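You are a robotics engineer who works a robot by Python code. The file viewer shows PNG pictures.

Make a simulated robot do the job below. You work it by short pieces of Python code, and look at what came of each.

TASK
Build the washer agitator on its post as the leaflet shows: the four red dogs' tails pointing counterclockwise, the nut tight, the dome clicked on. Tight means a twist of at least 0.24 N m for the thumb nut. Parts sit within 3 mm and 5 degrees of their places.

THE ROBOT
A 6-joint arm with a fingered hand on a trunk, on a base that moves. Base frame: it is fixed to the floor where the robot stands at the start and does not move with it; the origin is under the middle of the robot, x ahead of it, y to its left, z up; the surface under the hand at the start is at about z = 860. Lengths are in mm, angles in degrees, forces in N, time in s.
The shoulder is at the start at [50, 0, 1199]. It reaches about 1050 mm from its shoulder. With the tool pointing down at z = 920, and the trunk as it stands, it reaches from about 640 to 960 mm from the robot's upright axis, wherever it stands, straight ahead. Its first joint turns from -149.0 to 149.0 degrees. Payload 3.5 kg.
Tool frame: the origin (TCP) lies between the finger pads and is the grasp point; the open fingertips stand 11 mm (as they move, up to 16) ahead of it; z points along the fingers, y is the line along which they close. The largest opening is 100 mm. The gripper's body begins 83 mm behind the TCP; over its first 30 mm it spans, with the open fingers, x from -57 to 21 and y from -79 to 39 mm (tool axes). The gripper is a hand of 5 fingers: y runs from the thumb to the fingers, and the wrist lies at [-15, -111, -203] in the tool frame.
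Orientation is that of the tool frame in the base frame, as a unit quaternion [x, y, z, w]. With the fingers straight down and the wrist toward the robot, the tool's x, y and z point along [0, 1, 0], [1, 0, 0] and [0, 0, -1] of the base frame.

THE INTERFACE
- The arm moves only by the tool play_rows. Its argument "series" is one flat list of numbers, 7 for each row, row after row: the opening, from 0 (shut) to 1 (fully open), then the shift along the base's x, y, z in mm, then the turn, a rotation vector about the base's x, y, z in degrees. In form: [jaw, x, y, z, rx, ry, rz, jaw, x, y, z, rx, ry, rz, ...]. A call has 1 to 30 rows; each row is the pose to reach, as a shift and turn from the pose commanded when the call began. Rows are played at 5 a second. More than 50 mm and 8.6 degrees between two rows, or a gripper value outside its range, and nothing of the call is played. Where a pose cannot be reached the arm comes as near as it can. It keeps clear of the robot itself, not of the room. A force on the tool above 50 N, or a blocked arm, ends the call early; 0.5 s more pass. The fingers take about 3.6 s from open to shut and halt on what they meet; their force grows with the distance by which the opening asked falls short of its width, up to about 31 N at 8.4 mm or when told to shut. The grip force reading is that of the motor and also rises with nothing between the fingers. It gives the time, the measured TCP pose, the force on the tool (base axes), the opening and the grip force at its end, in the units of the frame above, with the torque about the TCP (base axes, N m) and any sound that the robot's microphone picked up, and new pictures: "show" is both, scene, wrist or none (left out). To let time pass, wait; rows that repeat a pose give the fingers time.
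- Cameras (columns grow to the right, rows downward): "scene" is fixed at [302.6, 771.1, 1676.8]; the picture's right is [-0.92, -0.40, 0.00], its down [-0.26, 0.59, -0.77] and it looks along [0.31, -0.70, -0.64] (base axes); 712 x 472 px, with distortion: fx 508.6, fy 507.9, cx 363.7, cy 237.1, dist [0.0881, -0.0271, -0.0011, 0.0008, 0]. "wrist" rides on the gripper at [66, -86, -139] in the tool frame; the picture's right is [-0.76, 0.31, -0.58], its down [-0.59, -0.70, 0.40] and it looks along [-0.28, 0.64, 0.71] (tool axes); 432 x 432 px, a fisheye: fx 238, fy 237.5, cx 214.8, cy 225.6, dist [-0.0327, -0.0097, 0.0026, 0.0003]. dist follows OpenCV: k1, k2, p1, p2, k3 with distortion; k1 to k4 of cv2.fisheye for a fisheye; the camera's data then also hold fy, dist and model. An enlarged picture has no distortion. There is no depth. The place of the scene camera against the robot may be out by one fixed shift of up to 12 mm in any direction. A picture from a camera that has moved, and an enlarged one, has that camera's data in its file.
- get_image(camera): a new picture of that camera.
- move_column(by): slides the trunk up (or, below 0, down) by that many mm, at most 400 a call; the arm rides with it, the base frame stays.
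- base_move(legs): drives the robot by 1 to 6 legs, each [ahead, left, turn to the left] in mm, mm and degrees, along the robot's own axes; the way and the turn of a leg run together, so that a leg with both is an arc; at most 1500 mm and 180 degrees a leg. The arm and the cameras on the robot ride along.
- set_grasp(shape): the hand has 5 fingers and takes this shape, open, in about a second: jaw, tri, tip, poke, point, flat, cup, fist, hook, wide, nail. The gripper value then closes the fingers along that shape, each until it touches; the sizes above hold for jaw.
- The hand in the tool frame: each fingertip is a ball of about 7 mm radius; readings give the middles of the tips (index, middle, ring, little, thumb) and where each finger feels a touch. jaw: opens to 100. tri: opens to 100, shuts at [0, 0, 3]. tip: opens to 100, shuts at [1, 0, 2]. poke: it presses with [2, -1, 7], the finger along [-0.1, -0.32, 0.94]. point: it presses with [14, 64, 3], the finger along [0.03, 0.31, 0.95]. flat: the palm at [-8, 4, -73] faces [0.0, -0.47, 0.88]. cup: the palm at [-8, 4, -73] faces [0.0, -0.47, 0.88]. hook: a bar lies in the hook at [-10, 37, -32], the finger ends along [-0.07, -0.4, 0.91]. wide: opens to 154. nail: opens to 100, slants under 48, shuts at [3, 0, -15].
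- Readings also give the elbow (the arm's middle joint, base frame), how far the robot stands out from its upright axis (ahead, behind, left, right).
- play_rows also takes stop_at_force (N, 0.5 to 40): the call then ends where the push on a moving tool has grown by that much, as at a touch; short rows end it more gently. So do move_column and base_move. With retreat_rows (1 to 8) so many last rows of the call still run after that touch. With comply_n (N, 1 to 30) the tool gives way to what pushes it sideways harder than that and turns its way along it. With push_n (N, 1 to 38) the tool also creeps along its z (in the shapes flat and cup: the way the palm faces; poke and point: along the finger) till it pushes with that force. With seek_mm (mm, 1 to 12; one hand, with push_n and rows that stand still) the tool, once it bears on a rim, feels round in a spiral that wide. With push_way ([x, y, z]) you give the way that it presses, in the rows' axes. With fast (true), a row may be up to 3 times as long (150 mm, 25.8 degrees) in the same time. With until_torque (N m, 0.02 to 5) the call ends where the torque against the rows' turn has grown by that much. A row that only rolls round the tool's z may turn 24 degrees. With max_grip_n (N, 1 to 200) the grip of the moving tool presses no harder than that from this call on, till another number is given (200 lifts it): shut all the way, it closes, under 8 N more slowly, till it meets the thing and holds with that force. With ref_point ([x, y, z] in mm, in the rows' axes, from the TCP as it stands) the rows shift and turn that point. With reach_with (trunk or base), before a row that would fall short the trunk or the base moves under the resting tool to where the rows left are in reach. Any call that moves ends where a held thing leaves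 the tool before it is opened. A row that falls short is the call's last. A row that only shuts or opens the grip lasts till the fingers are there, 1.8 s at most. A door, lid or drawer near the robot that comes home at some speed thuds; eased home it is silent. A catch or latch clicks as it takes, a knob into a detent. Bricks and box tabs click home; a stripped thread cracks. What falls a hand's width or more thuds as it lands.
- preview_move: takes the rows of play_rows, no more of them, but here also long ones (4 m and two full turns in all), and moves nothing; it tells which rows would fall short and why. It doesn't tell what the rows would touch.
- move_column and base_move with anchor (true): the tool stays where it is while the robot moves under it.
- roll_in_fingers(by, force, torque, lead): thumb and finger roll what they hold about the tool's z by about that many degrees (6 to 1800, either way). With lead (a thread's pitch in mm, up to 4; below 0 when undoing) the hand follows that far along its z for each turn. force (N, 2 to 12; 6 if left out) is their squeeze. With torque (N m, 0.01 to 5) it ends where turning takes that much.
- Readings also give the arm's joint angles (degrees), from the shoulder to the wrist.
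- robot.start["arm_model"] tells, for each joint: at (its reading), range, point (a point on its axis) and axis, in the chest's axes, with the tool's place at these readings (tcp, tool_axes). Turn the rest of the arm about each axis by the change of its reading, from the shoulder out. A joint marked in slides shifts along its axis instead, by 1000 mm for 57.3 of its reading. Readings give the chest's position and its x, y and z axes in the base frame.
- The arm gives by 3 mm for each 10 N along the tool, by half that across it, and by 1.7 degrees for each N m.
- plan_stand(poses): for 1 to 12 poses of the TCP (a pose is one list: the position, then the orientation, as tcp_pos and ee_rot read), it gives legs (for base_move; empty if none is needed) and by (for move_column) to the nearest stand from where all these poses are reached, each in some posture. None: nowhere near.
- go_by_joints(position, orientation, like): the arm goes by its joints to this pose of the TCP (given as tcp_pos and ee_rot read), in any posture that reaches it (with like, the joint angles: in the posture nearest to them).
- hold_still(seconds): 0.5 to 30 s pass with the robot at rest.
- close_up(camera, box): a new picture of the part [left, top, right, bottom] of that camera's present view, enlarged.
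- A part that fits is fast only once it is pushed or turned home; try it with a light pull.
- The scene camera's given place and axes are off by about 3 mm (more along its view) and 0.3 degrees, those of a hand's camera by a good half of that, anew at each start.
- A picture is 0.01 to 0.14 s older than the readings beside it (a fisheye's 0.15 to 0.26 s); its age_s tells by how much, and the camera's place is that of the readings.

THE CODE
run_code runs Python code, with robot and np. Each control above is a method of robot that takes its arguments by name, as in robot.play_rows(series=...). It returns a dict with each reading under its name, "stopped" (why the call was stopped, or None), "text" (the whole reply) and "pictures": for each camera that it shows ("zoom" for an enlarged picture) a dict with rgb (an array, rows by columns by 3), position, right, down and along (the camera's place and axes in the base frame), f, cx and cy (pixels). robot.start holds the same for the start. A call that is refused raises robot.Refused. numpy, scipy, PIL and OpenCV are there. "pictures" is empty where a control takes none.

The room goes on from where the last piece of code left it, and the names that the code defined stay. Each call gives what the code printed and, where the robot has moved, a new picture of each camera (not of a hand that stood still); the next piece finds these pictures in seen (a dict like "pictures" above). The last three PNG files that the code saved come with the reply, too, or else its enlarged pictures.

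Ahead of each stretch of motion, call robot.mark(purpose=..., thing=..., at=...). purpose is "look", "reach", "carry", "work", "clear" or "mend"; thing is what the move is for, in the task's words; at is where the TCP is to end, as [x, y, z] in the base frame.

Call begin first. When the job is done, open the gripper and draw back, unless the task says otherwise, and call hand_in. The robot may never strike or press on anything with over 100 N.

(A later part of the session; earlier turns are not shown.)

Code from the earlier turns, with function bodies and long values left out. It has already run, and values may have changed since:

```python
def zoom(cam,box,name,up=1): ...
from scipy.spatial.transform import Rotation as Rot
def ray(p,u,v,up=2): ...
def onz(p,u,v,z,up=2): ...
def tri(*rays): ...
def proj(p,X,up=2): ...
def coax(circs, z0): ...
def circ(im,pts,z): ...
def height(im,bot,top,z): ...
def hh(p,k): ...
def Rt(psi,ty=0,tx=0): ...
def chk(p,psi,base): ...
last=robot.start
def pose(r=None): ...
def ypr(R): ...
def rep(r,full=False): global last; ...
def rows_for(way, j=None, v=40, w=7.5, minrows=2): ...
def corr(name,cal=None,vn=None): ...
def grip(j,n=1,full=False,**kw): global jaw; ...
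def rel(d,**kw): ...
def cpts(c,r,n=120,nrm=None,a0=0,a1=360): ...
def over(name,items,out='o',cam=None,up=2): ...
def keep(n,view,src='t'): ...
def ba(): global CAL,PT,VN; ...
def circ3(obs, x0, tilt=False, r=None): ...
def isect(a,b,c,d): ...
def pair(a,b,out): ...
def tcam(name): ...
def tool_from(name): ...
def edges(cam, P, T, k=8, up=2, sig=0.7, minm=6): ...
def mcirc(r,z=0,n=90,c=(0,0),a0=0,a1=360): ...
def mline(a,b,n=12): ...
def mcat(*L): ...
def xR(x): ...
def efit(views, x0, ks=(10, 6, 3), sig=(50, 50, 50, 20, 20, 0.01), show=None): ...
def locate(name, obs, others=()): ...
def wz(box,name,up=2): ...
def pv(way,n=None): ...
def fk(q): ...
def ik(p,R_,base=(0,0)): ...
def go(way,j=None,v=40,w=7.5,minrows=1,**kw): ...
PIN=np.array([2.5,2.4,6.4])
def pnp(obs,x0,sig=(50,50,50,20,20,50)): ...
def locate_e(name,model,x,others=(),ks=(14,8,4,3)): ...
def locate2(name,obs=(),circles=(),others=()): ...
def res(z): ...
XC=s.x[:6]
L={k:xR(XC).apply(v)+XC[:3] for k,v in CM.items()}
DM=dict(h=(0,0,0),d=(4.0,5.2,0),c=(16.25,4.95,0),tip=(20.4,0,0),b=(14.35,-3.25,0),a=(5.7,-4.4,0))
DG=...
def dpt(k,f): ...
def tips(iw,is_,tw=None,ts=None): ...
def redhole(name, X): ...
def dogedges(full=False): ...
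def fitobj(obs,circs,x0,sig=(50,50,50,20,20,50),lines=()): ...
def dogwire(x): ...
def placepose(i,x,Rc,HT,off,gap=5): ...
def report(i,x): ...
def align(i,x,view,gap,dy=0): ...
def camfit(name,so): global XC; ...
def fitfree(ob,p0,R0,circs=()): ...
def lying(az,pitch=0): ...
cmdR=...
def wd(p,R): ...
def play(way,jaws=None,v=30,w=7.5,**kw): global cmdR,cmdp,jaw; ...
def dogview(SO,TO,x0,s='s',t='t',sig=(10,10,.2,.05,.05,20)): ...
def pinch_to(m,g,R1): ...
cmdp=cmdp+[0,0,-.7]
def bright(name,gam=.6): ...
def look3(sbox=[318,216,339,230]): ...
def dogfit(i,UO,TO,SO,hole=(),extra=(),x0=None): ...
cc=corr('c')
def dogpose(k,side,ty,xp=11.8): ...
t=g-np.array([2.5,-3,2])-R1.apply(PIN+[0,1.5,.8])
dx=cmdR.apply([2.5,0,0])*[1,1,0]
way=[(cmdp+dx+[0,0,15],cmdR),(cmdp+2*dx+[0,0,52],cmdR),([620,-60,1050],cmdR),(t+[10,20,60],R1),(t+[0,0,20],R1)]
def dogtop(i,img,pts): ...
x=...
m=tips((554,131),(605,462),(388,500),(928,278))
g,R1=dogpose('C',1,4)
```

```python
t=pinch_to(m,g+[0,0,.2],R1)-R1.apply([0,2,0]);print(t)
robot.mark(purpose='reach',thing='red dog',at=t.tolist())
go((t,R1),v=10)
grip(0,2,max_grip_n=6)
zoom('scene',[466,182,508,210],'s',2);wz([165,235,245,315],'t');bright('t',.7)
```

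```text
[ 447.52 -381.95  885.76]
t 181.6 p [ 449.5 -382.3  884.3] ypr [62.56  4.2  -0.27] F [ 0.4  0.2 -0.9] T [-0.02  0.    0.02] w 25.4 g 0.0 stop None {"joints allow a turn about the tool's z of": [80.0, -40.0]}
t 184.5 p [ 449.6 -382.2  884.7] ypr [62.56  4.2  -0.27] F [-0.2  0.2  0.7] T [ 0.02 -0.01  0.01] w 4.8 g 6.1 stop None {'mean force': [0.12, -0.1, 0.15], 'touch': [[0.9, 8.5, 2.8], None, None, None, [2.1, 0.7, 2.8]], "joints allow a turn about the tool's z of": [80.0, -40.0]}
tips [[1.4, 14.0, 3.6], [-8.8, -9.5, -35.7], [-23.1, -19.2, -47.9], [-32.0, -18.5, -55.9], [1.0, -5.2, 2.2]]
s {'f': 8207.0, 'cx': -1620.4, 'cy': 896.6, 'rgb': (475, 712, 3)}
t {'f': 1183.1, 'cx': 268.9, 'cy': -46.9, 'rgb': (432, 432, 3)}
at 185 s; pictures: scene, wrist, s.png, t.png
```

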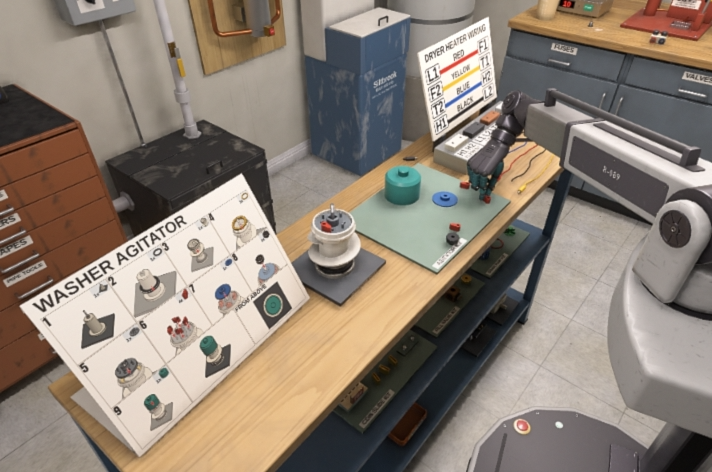

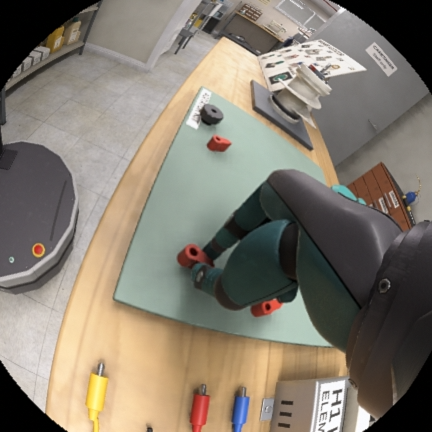

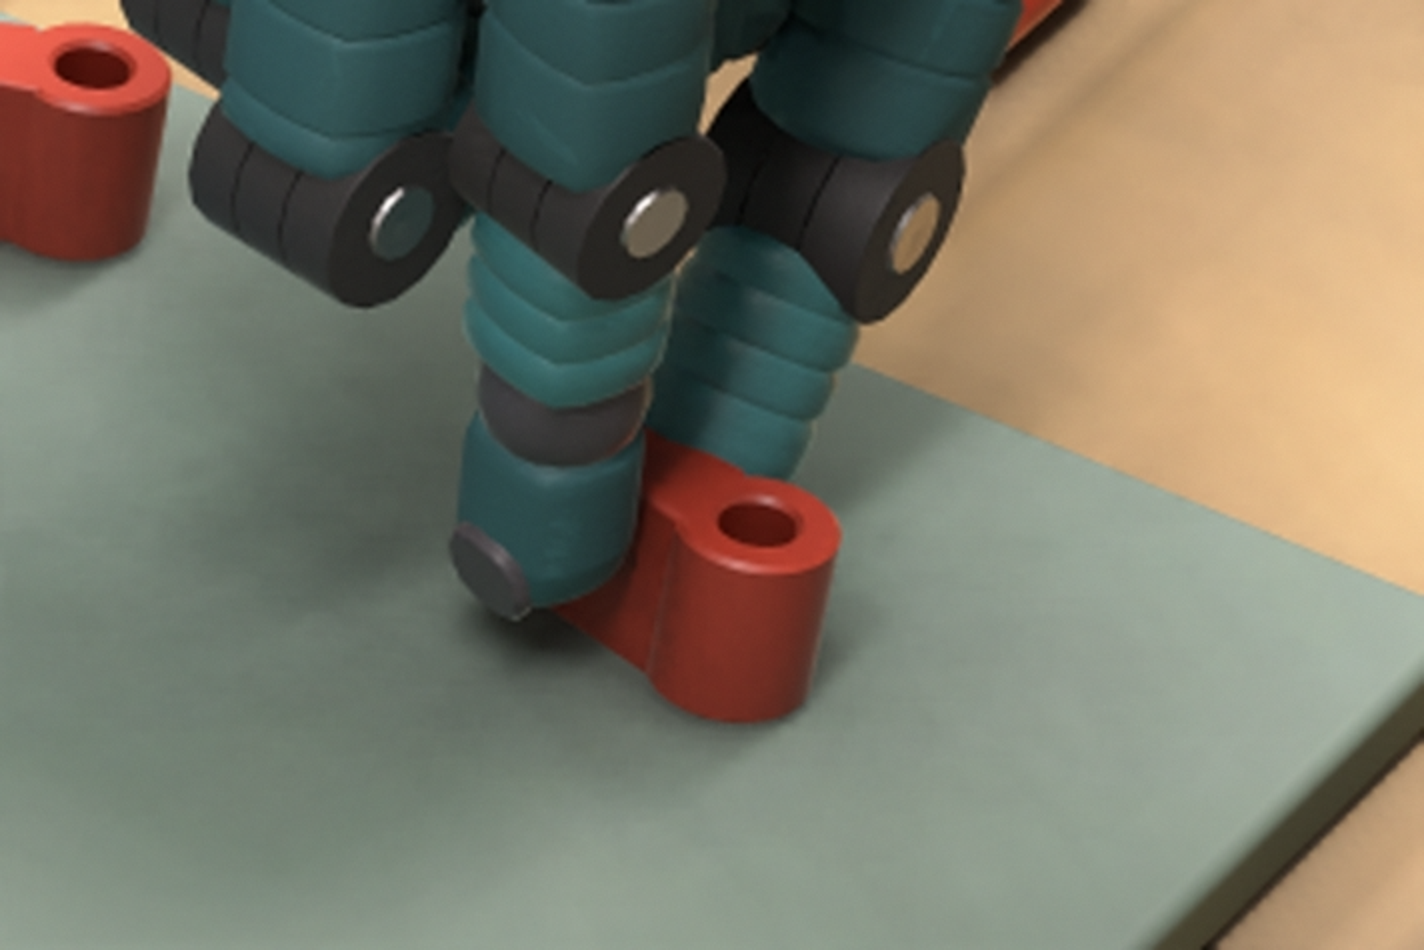

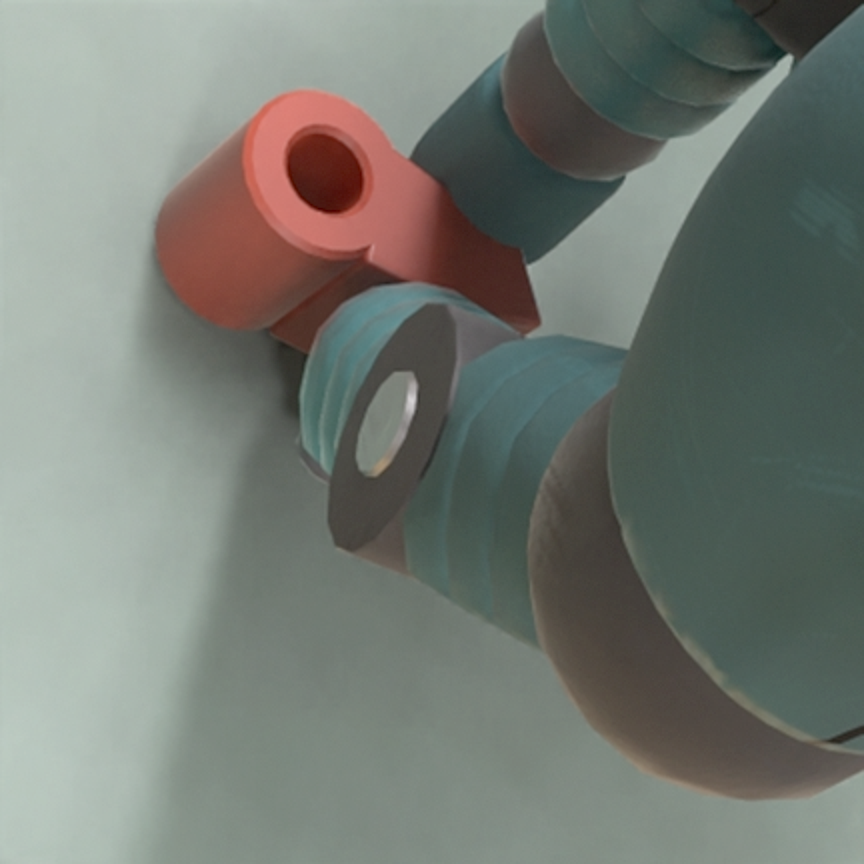

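```python
DM['db']=(4.0,5.2,-15.9)
x=dogview({'h':(760,523),'d':(683,521),'db':(650,670)},{'h':(328,170),'tip':(541,323),'c':(522,250),'d':(394,150),'a':(371,250),'ab':(272,330)},x,sig=(10,10,2,3,3,20))
p,R_=tool_from('t');HT=R_.inv().apply(x[:3]-p);print('HT',HT,'off',p-cmdp)
t,R2=placepose(2,x,cmdR,HT,np.array([-.5,.5,1.]),5);print(t,ypr(R2),wd(t+[0,0,50],R2))
print('stud in tool',R2.inv().apply(L['stud']-t),R2.inv().apply(L['stud']-t+[0,0,12]))
way=[(cmdp+[0,0,35],cmdR),([560,-270,985],Rt(38,0)),([650,-70,1060],Rt(0,2)),(t+[-3,-3,35],R2),(t,R2)]
print([wd(*w_) for w_ in way])
Y=rows_for(way,None,28,7.5,1);print(len(Y),robot.preview_move(series=Y.ravel().tolist())['text'])
```

```text
x [ 439.84 -367.89  884.43   -2.96   -0.04  -32.77] view [-0.76 -1.24  1.37 -0.02 -0.09 -0.02] 
res [ 1.04 -0.87 -3.32  0.42  2.09  0.77  1.23 -3.44  0.52  1.49  1.04 -4.85  3.33  0.62 -6.38  4.59  0.52  1.56]
HT [16.23  9.49  4.5 ] off [ 2.52 -2.04  1.91]
[ 657.95   14.72 1030.12] [-21.49   5.41  -2.59] 487.6322166075981
stud in tool [ 21.93  36.36 -13.31] [ 23.06  36.9  -25.25]
[np.float64(621.2110741095229), np.float64(553.6895200502595), np.float64(498.68574613906804), np.float64(482.37374402669667), np.float64(482.3165744528509)]
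22 every row is in reach
fingertips at the last pose, as now bent (base frame): [[673.0, 10.0, 1027.0], [643.0, 7.0, 1063.0], [630.0, -4.0, 1074.0], [626.0, -13.0, 1081.0], [655.0, 17.0, 1026.0]]
at 185 s; pictures: scene, wrist
```

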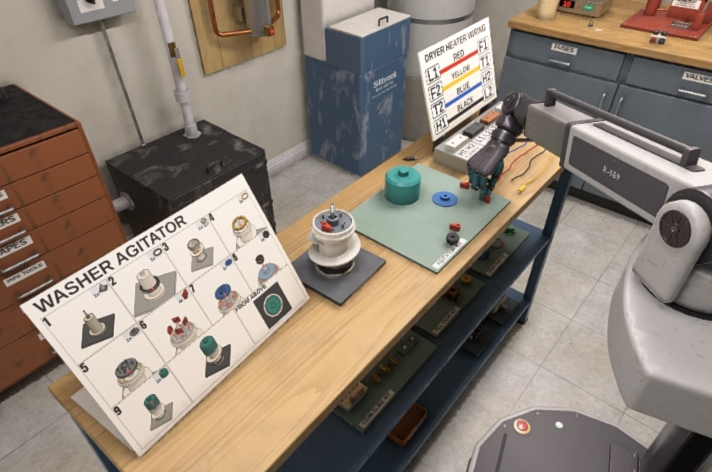

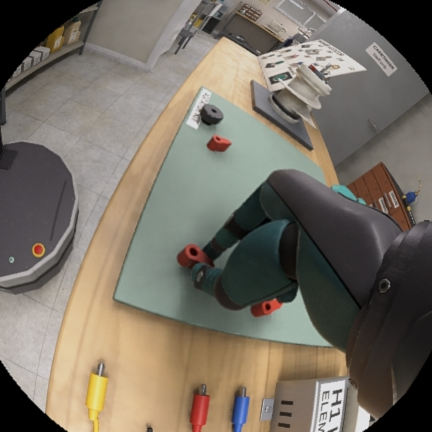

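```python
R2=Rt(-21.5,5,-.5);t=L['pin2']+[0,0,20.5]-np.array([-.5,.5,1.])-R2.apply(HT)
way=[(cmdp+[0,0,35],cmdR),([560,-270,985],Rt(38,0)),([650,-70,1060],Rt(0,2)),(t+[-3,-3,35],R2),(t,R2)]
robot.mark(purpose='carry',thing='red dog',at=t.tolist())
play(way,v=28);rep(robot.hold_still(seconds=.5));print(last['fingertips'])
def look3(sbox,ubox=[140,250,240,350],tbox=[185,245,230,290]):
    wz(ubox,'u');bright('u',.75);wz(tbox,'t2');bright('t2');zoom('scene',sbox,'s2',2);bright('s2',.7)
look3([316,206,358,234],[110,185,220,295],[165,230,225,290])
```

```text
t 189.9 p [ 659.8   14.2 1030.8] ypr [-21.41   5.49  -0.69] F [0.  0.6 0.5] T [ 0.    0.02 -0.03] w 4.2 g 5.8 stop None {'touch': [[1.5, 10.3, 4.0], None, None, None, [2.0, 0.8, 3.1]], "joints allow a turn about the tool's z of": [100.0, -140.0]}
t 190.4 p [ 659.8   14.2 1030.8] ypr [-21.41   5.49  -0.69] F [0.6 0.4 0.4] T [ 0.   -0.04  0.  ] w 4.2 g 6.1 stop None {'mean force': [0.2, 0.01, 0.19], 'touch': [[1.3, 9.7, 2.9], None, None, None, [1.6, 0.4, 2.9]]}
[[0.8, 14.5, 3.3], [-8.6, -14.5, -47.0], [-22.7, -19.9, -55.5], [-31.8, -16.1, -63.2], [1.4, -3.8, 3.2]]
u {'f': 838.4, 'cx': 412.9, 'cy': 157.1, 'rgb': (432, 432, 3)}
t2 {'f': 1611.6, 'cx': 356.8, 'cy': -27.5, 'rgb': (432, 432, 3)}
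s2 {'f': 8207.0, 'cx': 786.9, 'cy': 513.1, 'rgb': (475, 712, 3)}
at 190 s; pictures: scene, wrist, u.png, t2.png, s2.png
```

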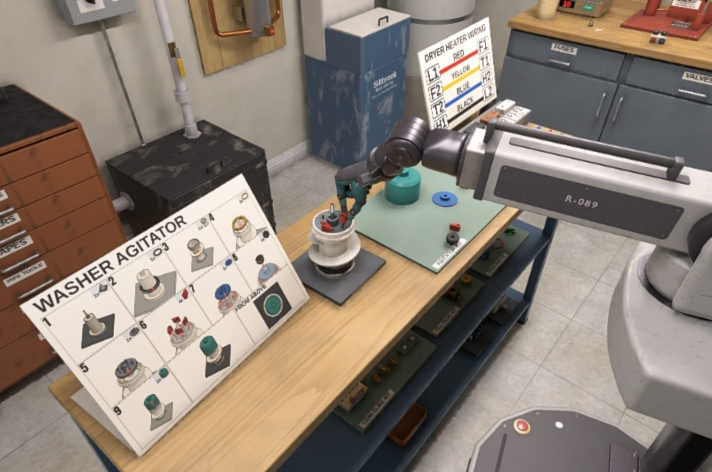

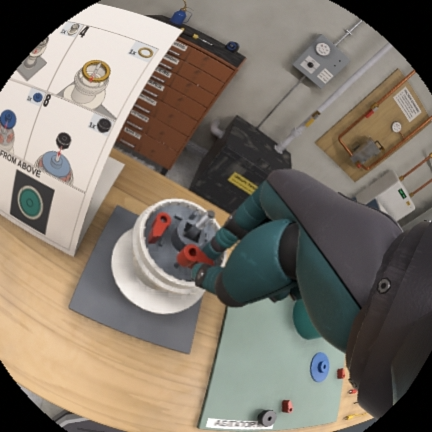

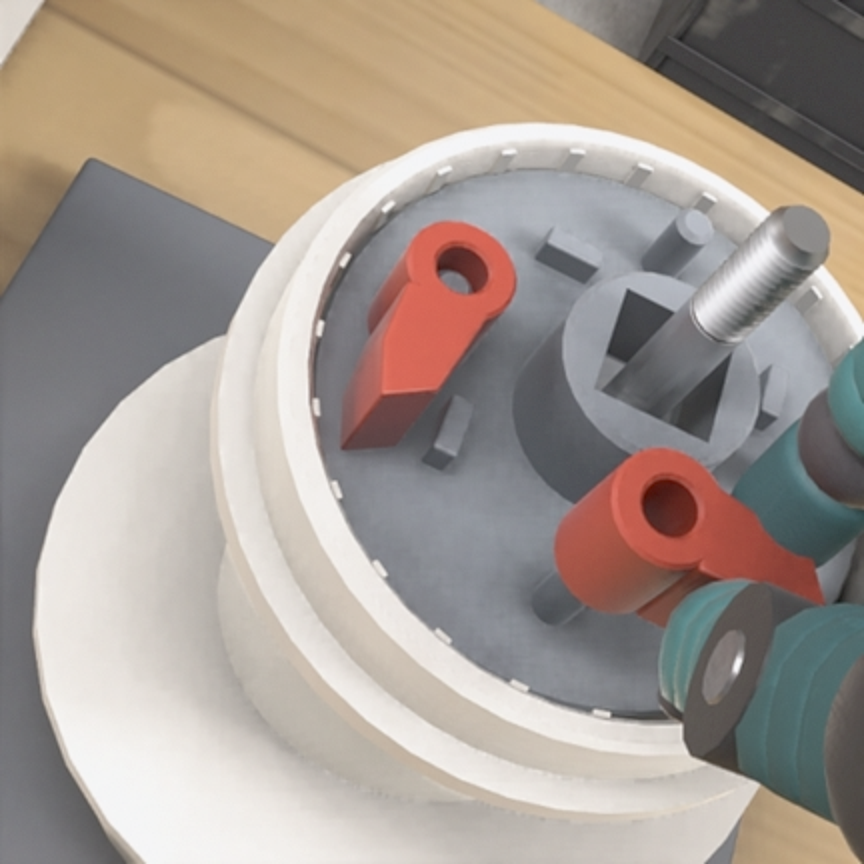

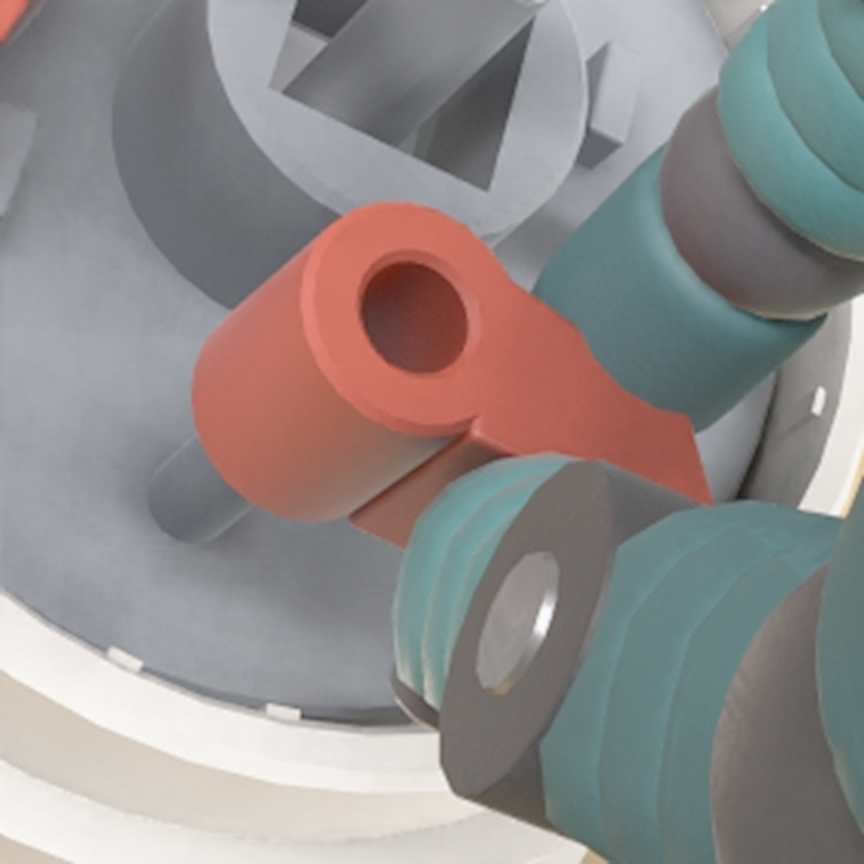

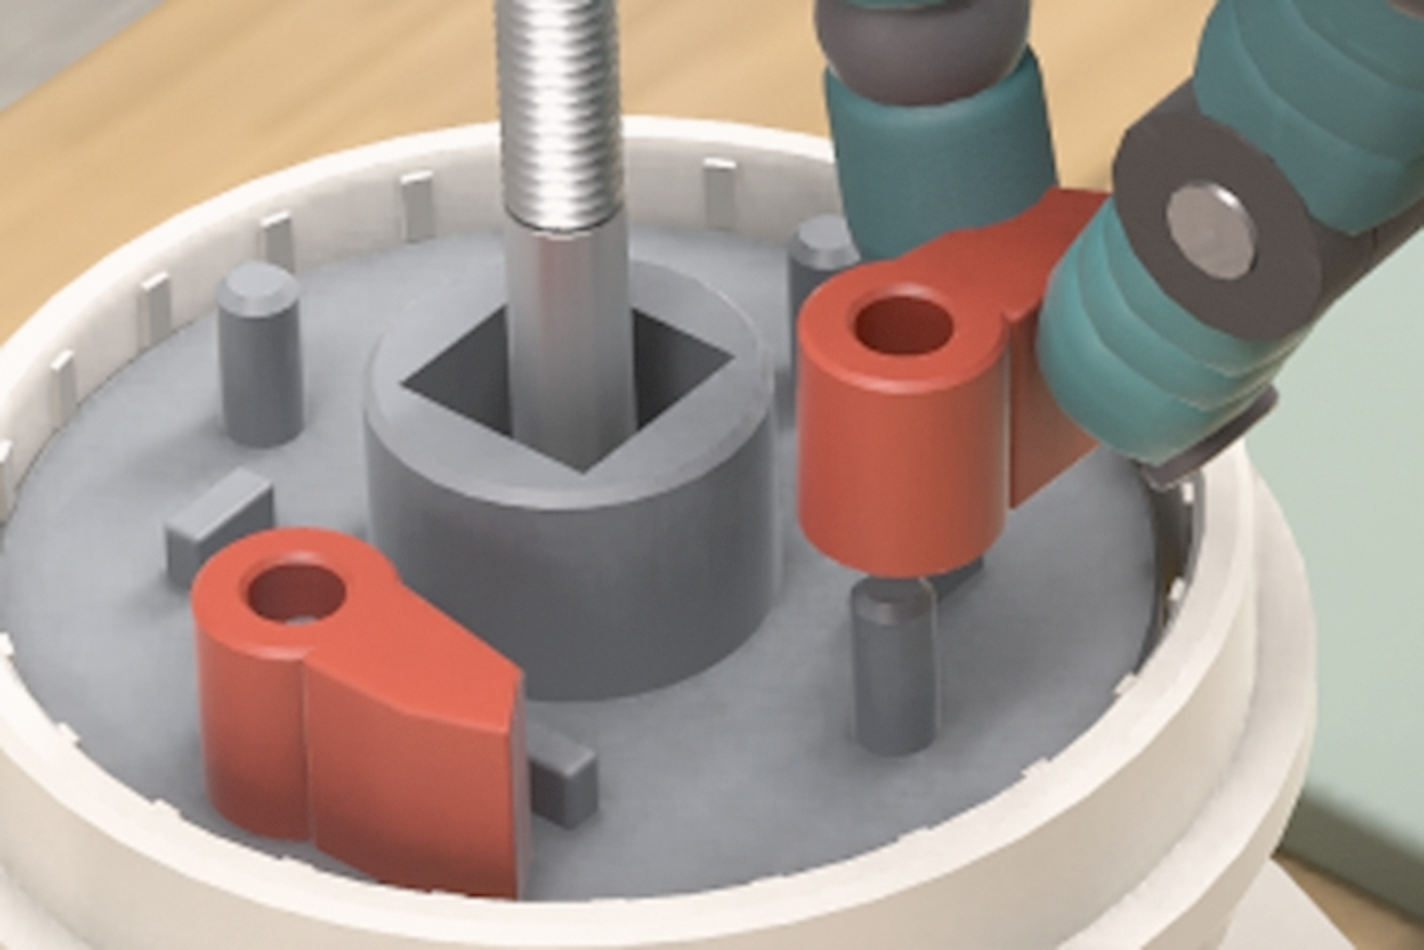

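```python
L['d1']=onz(corr('s2'),296,588,1012.1);print(L['d1'])
x=dogfit(2,{'pin0':(696,224),'h0':(627,288),'h3':(596,386),'h2':(711,442),'stud':(805,230),'d1':(463,267)},
 {'h':(419,313),'c':(689,415),'a':(478,424),'ab':(350,516),'d':(510,277)},{'h':(903,322),'c':(1056,188),'a':(1008,319),'ab':(1010,510)},
 extra=[('t2',(0,0,-15.3),6.75,[(191,392),(203,445),(240,495),(300,521)]),('s2',(0,0,-15.3),6.75,[(803,535),(840,565),(900,577),(960,566)])])
al=align(2,x,'u',2,dy=0);print(al[0],ypr(al[1]),wd(*al))
over('t2',dogwire(x),'o');over('s2',dogwire(x)+[np.array([L['pin2']])],'o2')
```

```text
[ 705.09   47.14 1012.1 ]
view [0.17 2.43 0.34 0.03 0.06 0.05] [ 1.62 -0.86  0.2  -0.67 -1.89  1.79 -2.54  0.3   0.64 -2.51  1.82  1.96]
fit [ 671.11   27.74 1030.83    0.56   -0.58  244.83] sd [0.07 0.08 0.1  0.28 0.27 0.29] 
res [  1.53  -3.84  -0.18  -3.79  -8.46   8.07  -5.92   9.37   5.06   6.    -4.75  -1.94 -10.11  -1.55   3.25   1.18   2.51   4.35  -2.15  -2.16  -3.82
  -2.82  -0.37  -1.94  -2.68  -3.15]
hole bottom - pin [-1.21  0.77  6.73] top [-1.37  0.61 22.73] yaw err 1.5000503135701138
OFF [-0.29 -0.22  1.34]
shift [ 1.06 -0.35 -4.51] rot [-0.56  0.59 -1.5 ]
[ 659.1    14.36 1026.07] [-23.04   4.26  -0.16] 493.4057630549801
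at 190 s; pictures: o.png, o2.png
```

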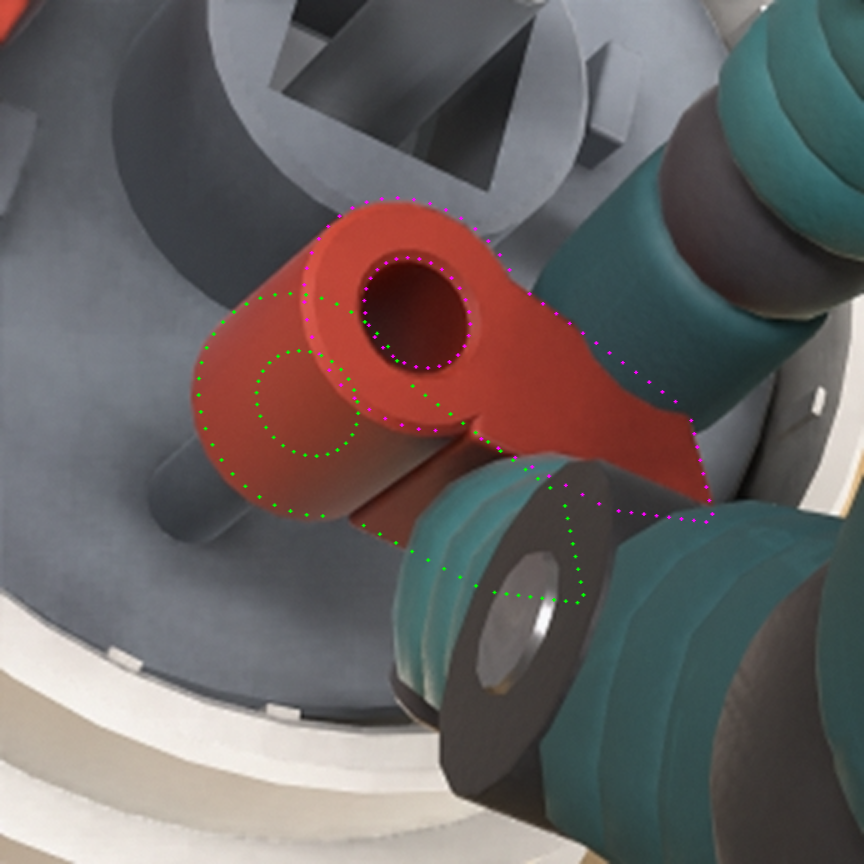

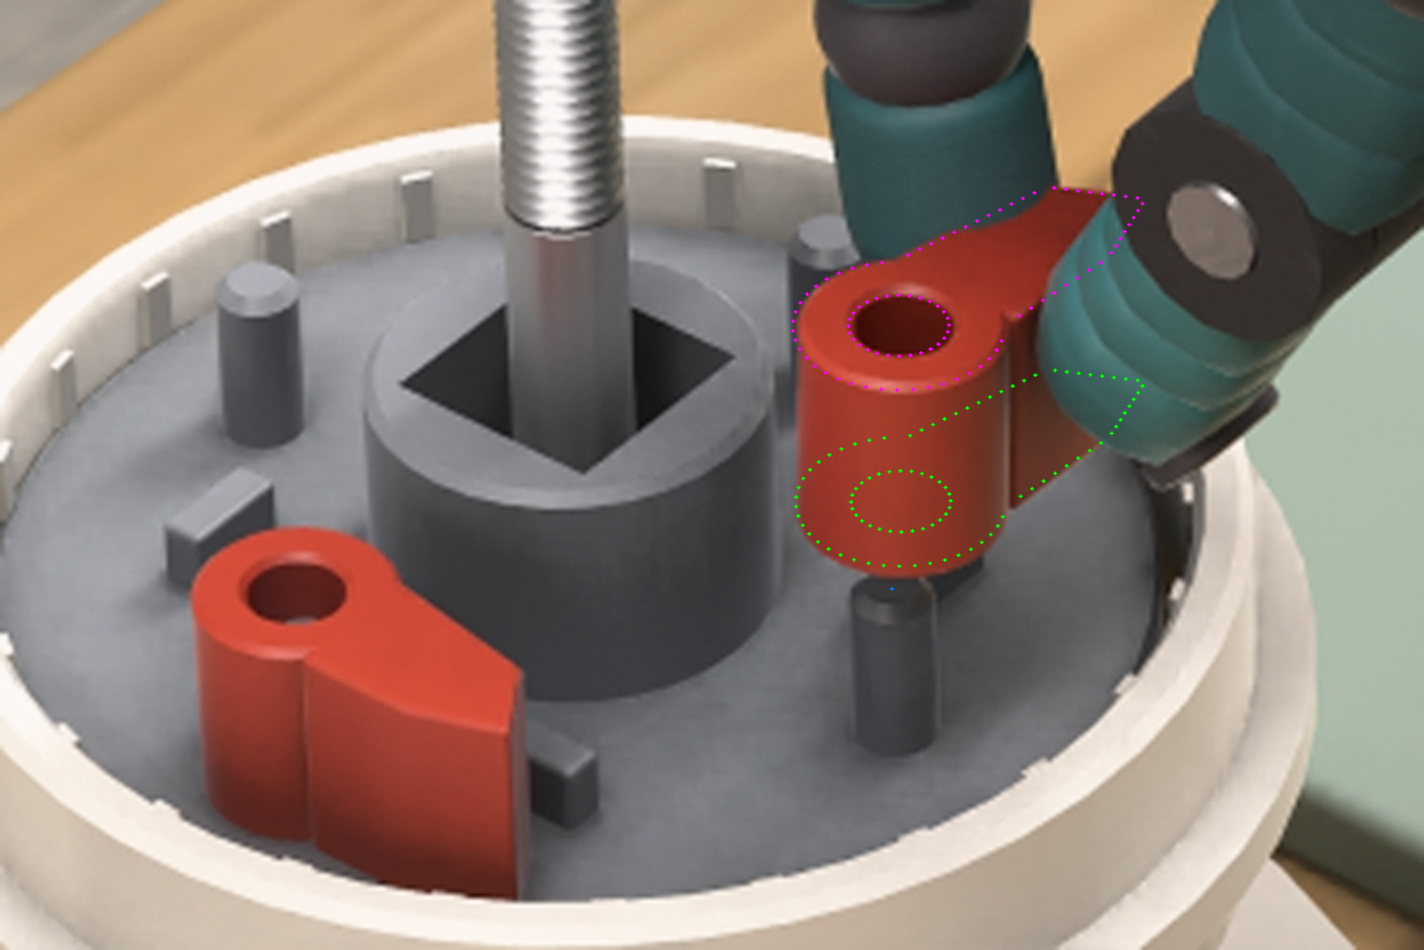

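```python
al=align(2,x,'u',2,dy=1.5)
robot.mark(purpose='carry',thing='red dog',at=(al[0]-[0,0,9]).tolist())
go([(al[0]+[0,0,1],al[1]),(al[0]-[0,0,9.3],al[1])],v=2,stop_at_force=2);print(last['fingertips'])
look3([316,208,358,236],[115,185,225,295],[165,230,225,290])
```

```text
shift [ 1.36 -0.62 -4.51] rot [-0.56  0.58 -0.  ]
t 192.6 p [ 660.4   13.3 1017.3] ypr [-21.38   4.64  -0.11] F [ 0.5  0.9 -0.7] T [-0.02 -0.04  0.  ] w 4.7 g 5.8 stop None {'touch': [[1.1, 10.4, 3.3], None, None, None, [2.5, 1.2, 2.6]], "joints allow a turn about the tool's z of": [100.0, -150.0]}
[[0.8, 14.5, 3.3], [-8.6, -14.5, -47.0], [-22.7, -19.9, -55.5], [-31.8, -16.1, -63.2], [1.4, -3.8, 3.2]]
u {'f': 847.7, 'cx': 394.5, 'cy': 156.7, 'rgb': (432, 432, 3)}
t2 {'f': 1611.6, 'cx': 356.8, 'cy': -27.5, 'rgb': (432, 432, 3)}
s2 {'f': 8207.0, 'cx': 786.9, 'cy': 481.0, 'rgb': (475, 712, 3)}
at 193 s; pictures: scene, wrist, u.png, t2.png, s2.png
```

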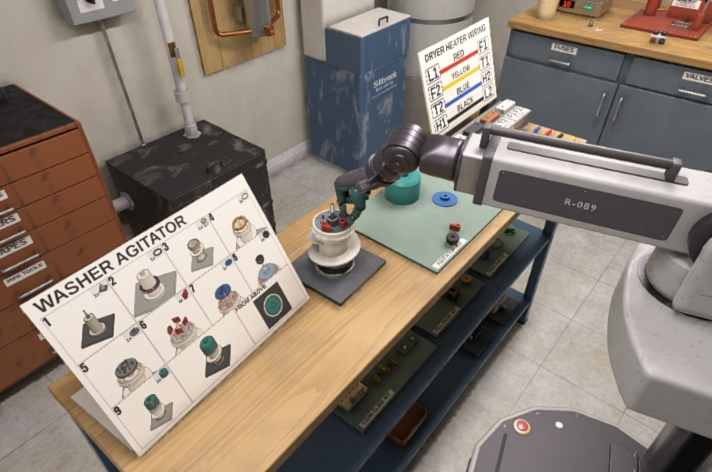

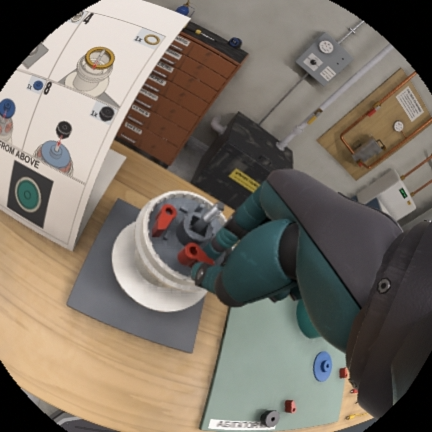

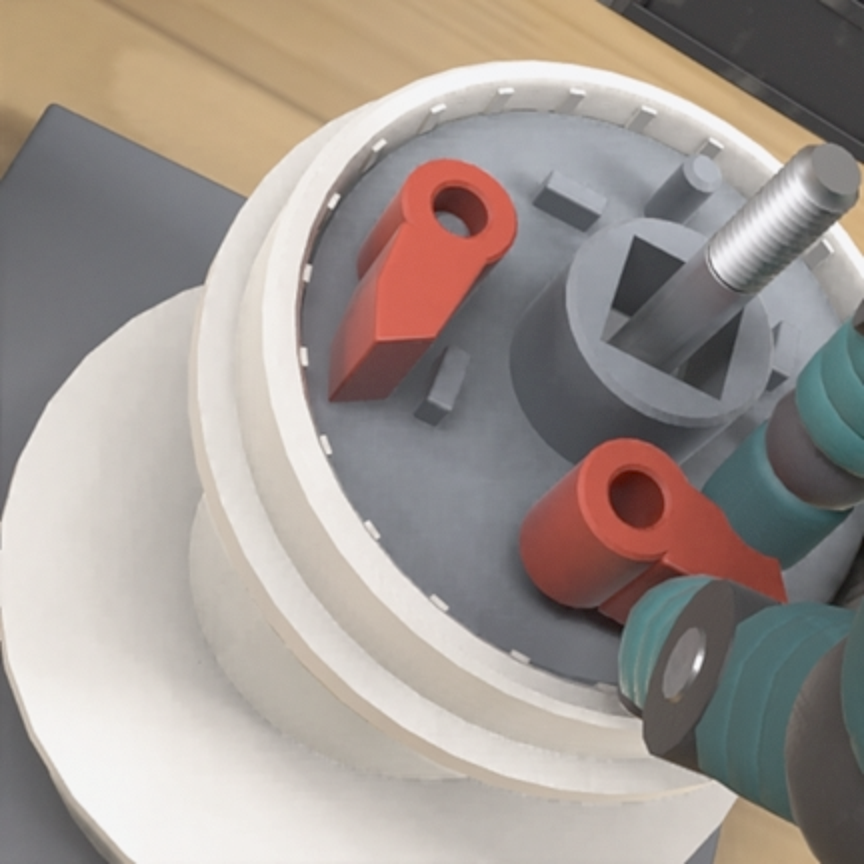

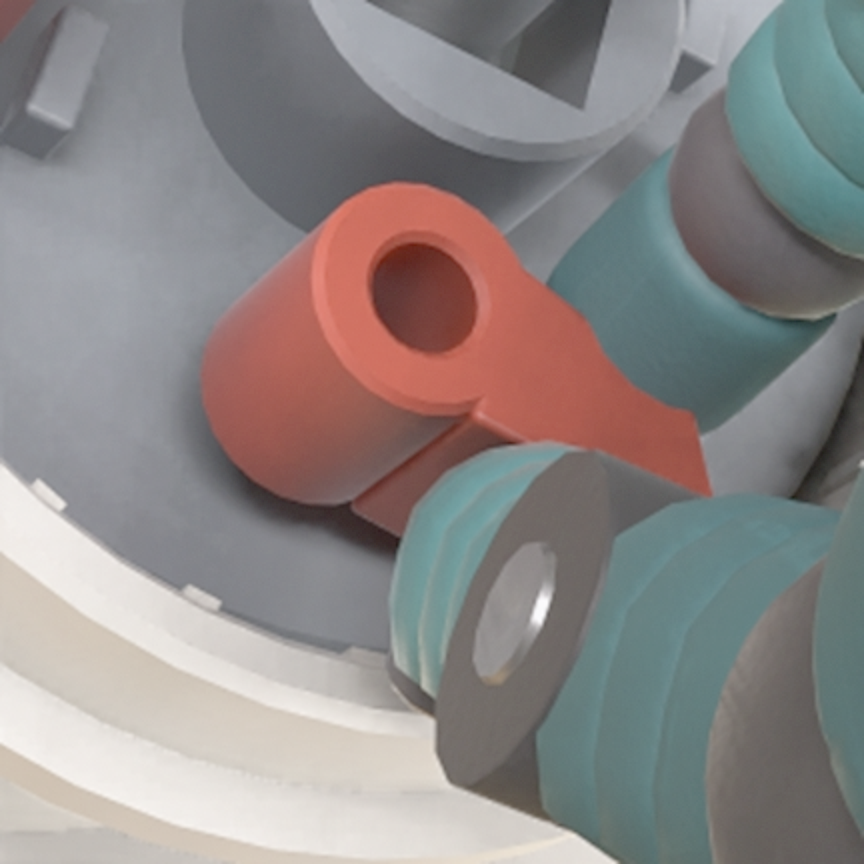

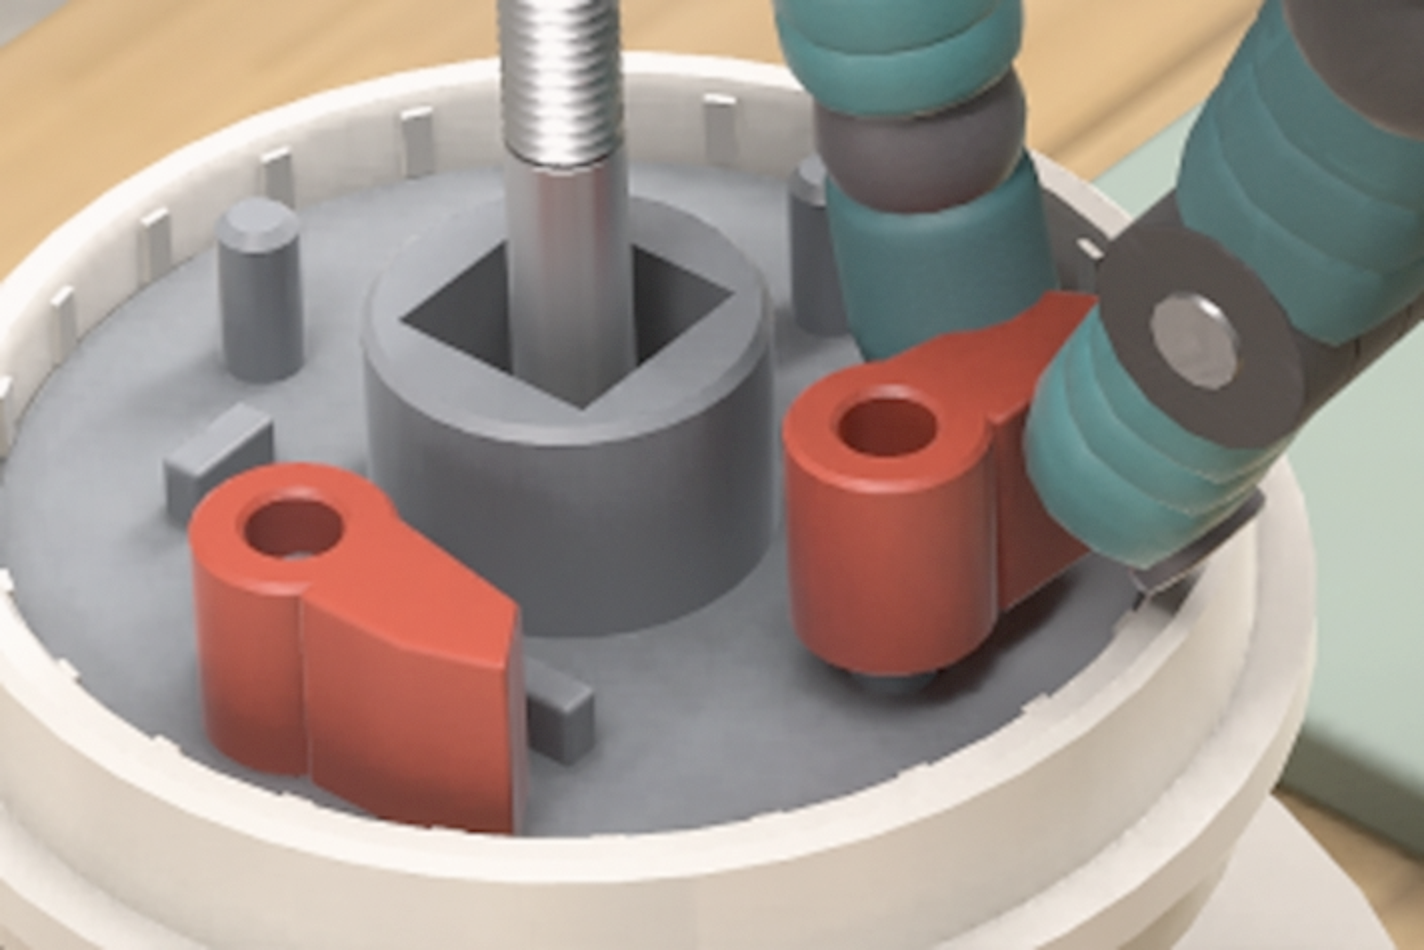

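```python
x=dogfit(2,{'pin0':(705,171),'h0':(637,233),'h3':(604,340),'h2':(722,401),'stud':(836,168),'d1':(461,209)},
 {'h':(427,293),'c':(695,412),'a':(482,406),'ab':(351,506),'d':(523,267)},{'h':(886,423),'c':(1046,293),'a':(993,421),'ab':(1000,612)})
robot.mark(purpose='clear',thing='red dog',at=(cmdp+[0,0,50]).tolist())
if abs((x[5]-(XC[5]+180+76.3)+180)%360-180-1.5)<2.5:
    grip(.24,2);look3([316,208,358,236],[115,185,225,295],[165,230,225,290])
```

```text
view [ 1.65  1.09  0.52 -0.05 -0.09  0.12] [ 1.55 -1.56 -1.86  1.29 -2.83  0.04 -0.25 -0.56  0.8  -1.37  2.54  1.93]
fit [ 674.06   25.79 1015.47    0.25    0.8   241.26] sd [0.08 0.1  0.14 0.32 0.33 0.32] 
res [  4.92   1.83  -1.44   1.06  -7.97  11.42  -2.22   7.4    4.21   9.48 -10.46  -6.32 -10.86  -6.54  -5.73  -2.13  -5.43  -1.9 ]
hole bottom - pin [ 1.36 -1.26 -8.64] top [ 1.58 -1.33  7.36] yaw err -2.069176532542059
OFF [-0.34 -0.27  1.39]
at 193 s; pictures: none, as the robot has not moved
```

```python
camfit('s2',{'h0':(399,319),'h2':(735,293),'h3':(582,410),'pin0':(258,216)})
def dogtop(i,img,pts,z=1012.05):
    cc=corr(img);o={}
    for k,q in pts.items():
        P=Rot.from_euler('z',-(XC[5]+90*i),degrees=True).apply(onz(cc,*q,z)-XC[:3])[:2];o[k]=P
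    print({k:v.round(2).tolist() for k,v in o.items()})
    print([(k,round(float(np.degrees(np.arctan2(*(o[k]-o['h'])[::-1])-np.arctan2(DM[k][1],DM[k][0]))-76.3),1),round(float(np.linalg.norm(o[k]-o['h'])),2)) for k in o if k!='h'])
dogtop(2,'s2',{'h':(886,423),'c':(1046,293),'a':(993,421)},1017)
```

```text
pnp [ 698.64   21.23 1013.47   -0.19   -0.13  -13.43] rms 0.26
{'h': [27.19, -0.2], 'c': [26.79, 16.73], 'a': [32.51, 4.16]}
[('c', -2.1, 16.93), ('a', 0.7, 6.88)]
at 193 s; pictures: none, as the robot has not moved
```

```python
d=cmdR.apply([0,.7,0])*[1,1,0]
r=robot.play_rows(series=[0,*d,0,0,0]+[.24,*d,0,0,0]*2);rep(r);cmdp=cmdp+d;jaw=.24;print(r['fingertips'])
look3([316,208,358,236],[115,185,225,295],[165,230,225,290])
```

```text
t 194.6 p [ 661.1   13.1 1014.9] ypr [-21.38   4.64  -0.11] F [ 0.7  0.3 -0.2] T [-0.02 -0.02  0.02] w 23.7 g 0.0 stop None {'mean force': [0.25, -0.07, 0.32], "joints allow a turn about the tool's z of": [100.0, -150.0]}
[[0.7, 17.8, 4.4], [-7.6, -11.7, -32.2], [-22.3, -17.0, -41.1], [-32.3, -16.4, -49.0], [-0.5, -19.8, 3.3]]
u {'f': 847.7, 'cx': 394.5, 'cy': 156.7, 'rgb': (432, 432, 3)}
t2 {'f': 1611.6, 'cx': 356.8, 'cy': -27.5, 'rgb': (432, 432, 3)}
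s2 {'f': 8207.0, 'cx': 786.9, 'cy': 481.0, 'rgb': (475, 712, 3)}
at 195 s; pictures: scene, wrist, u.png, t2.png, s2.png
```

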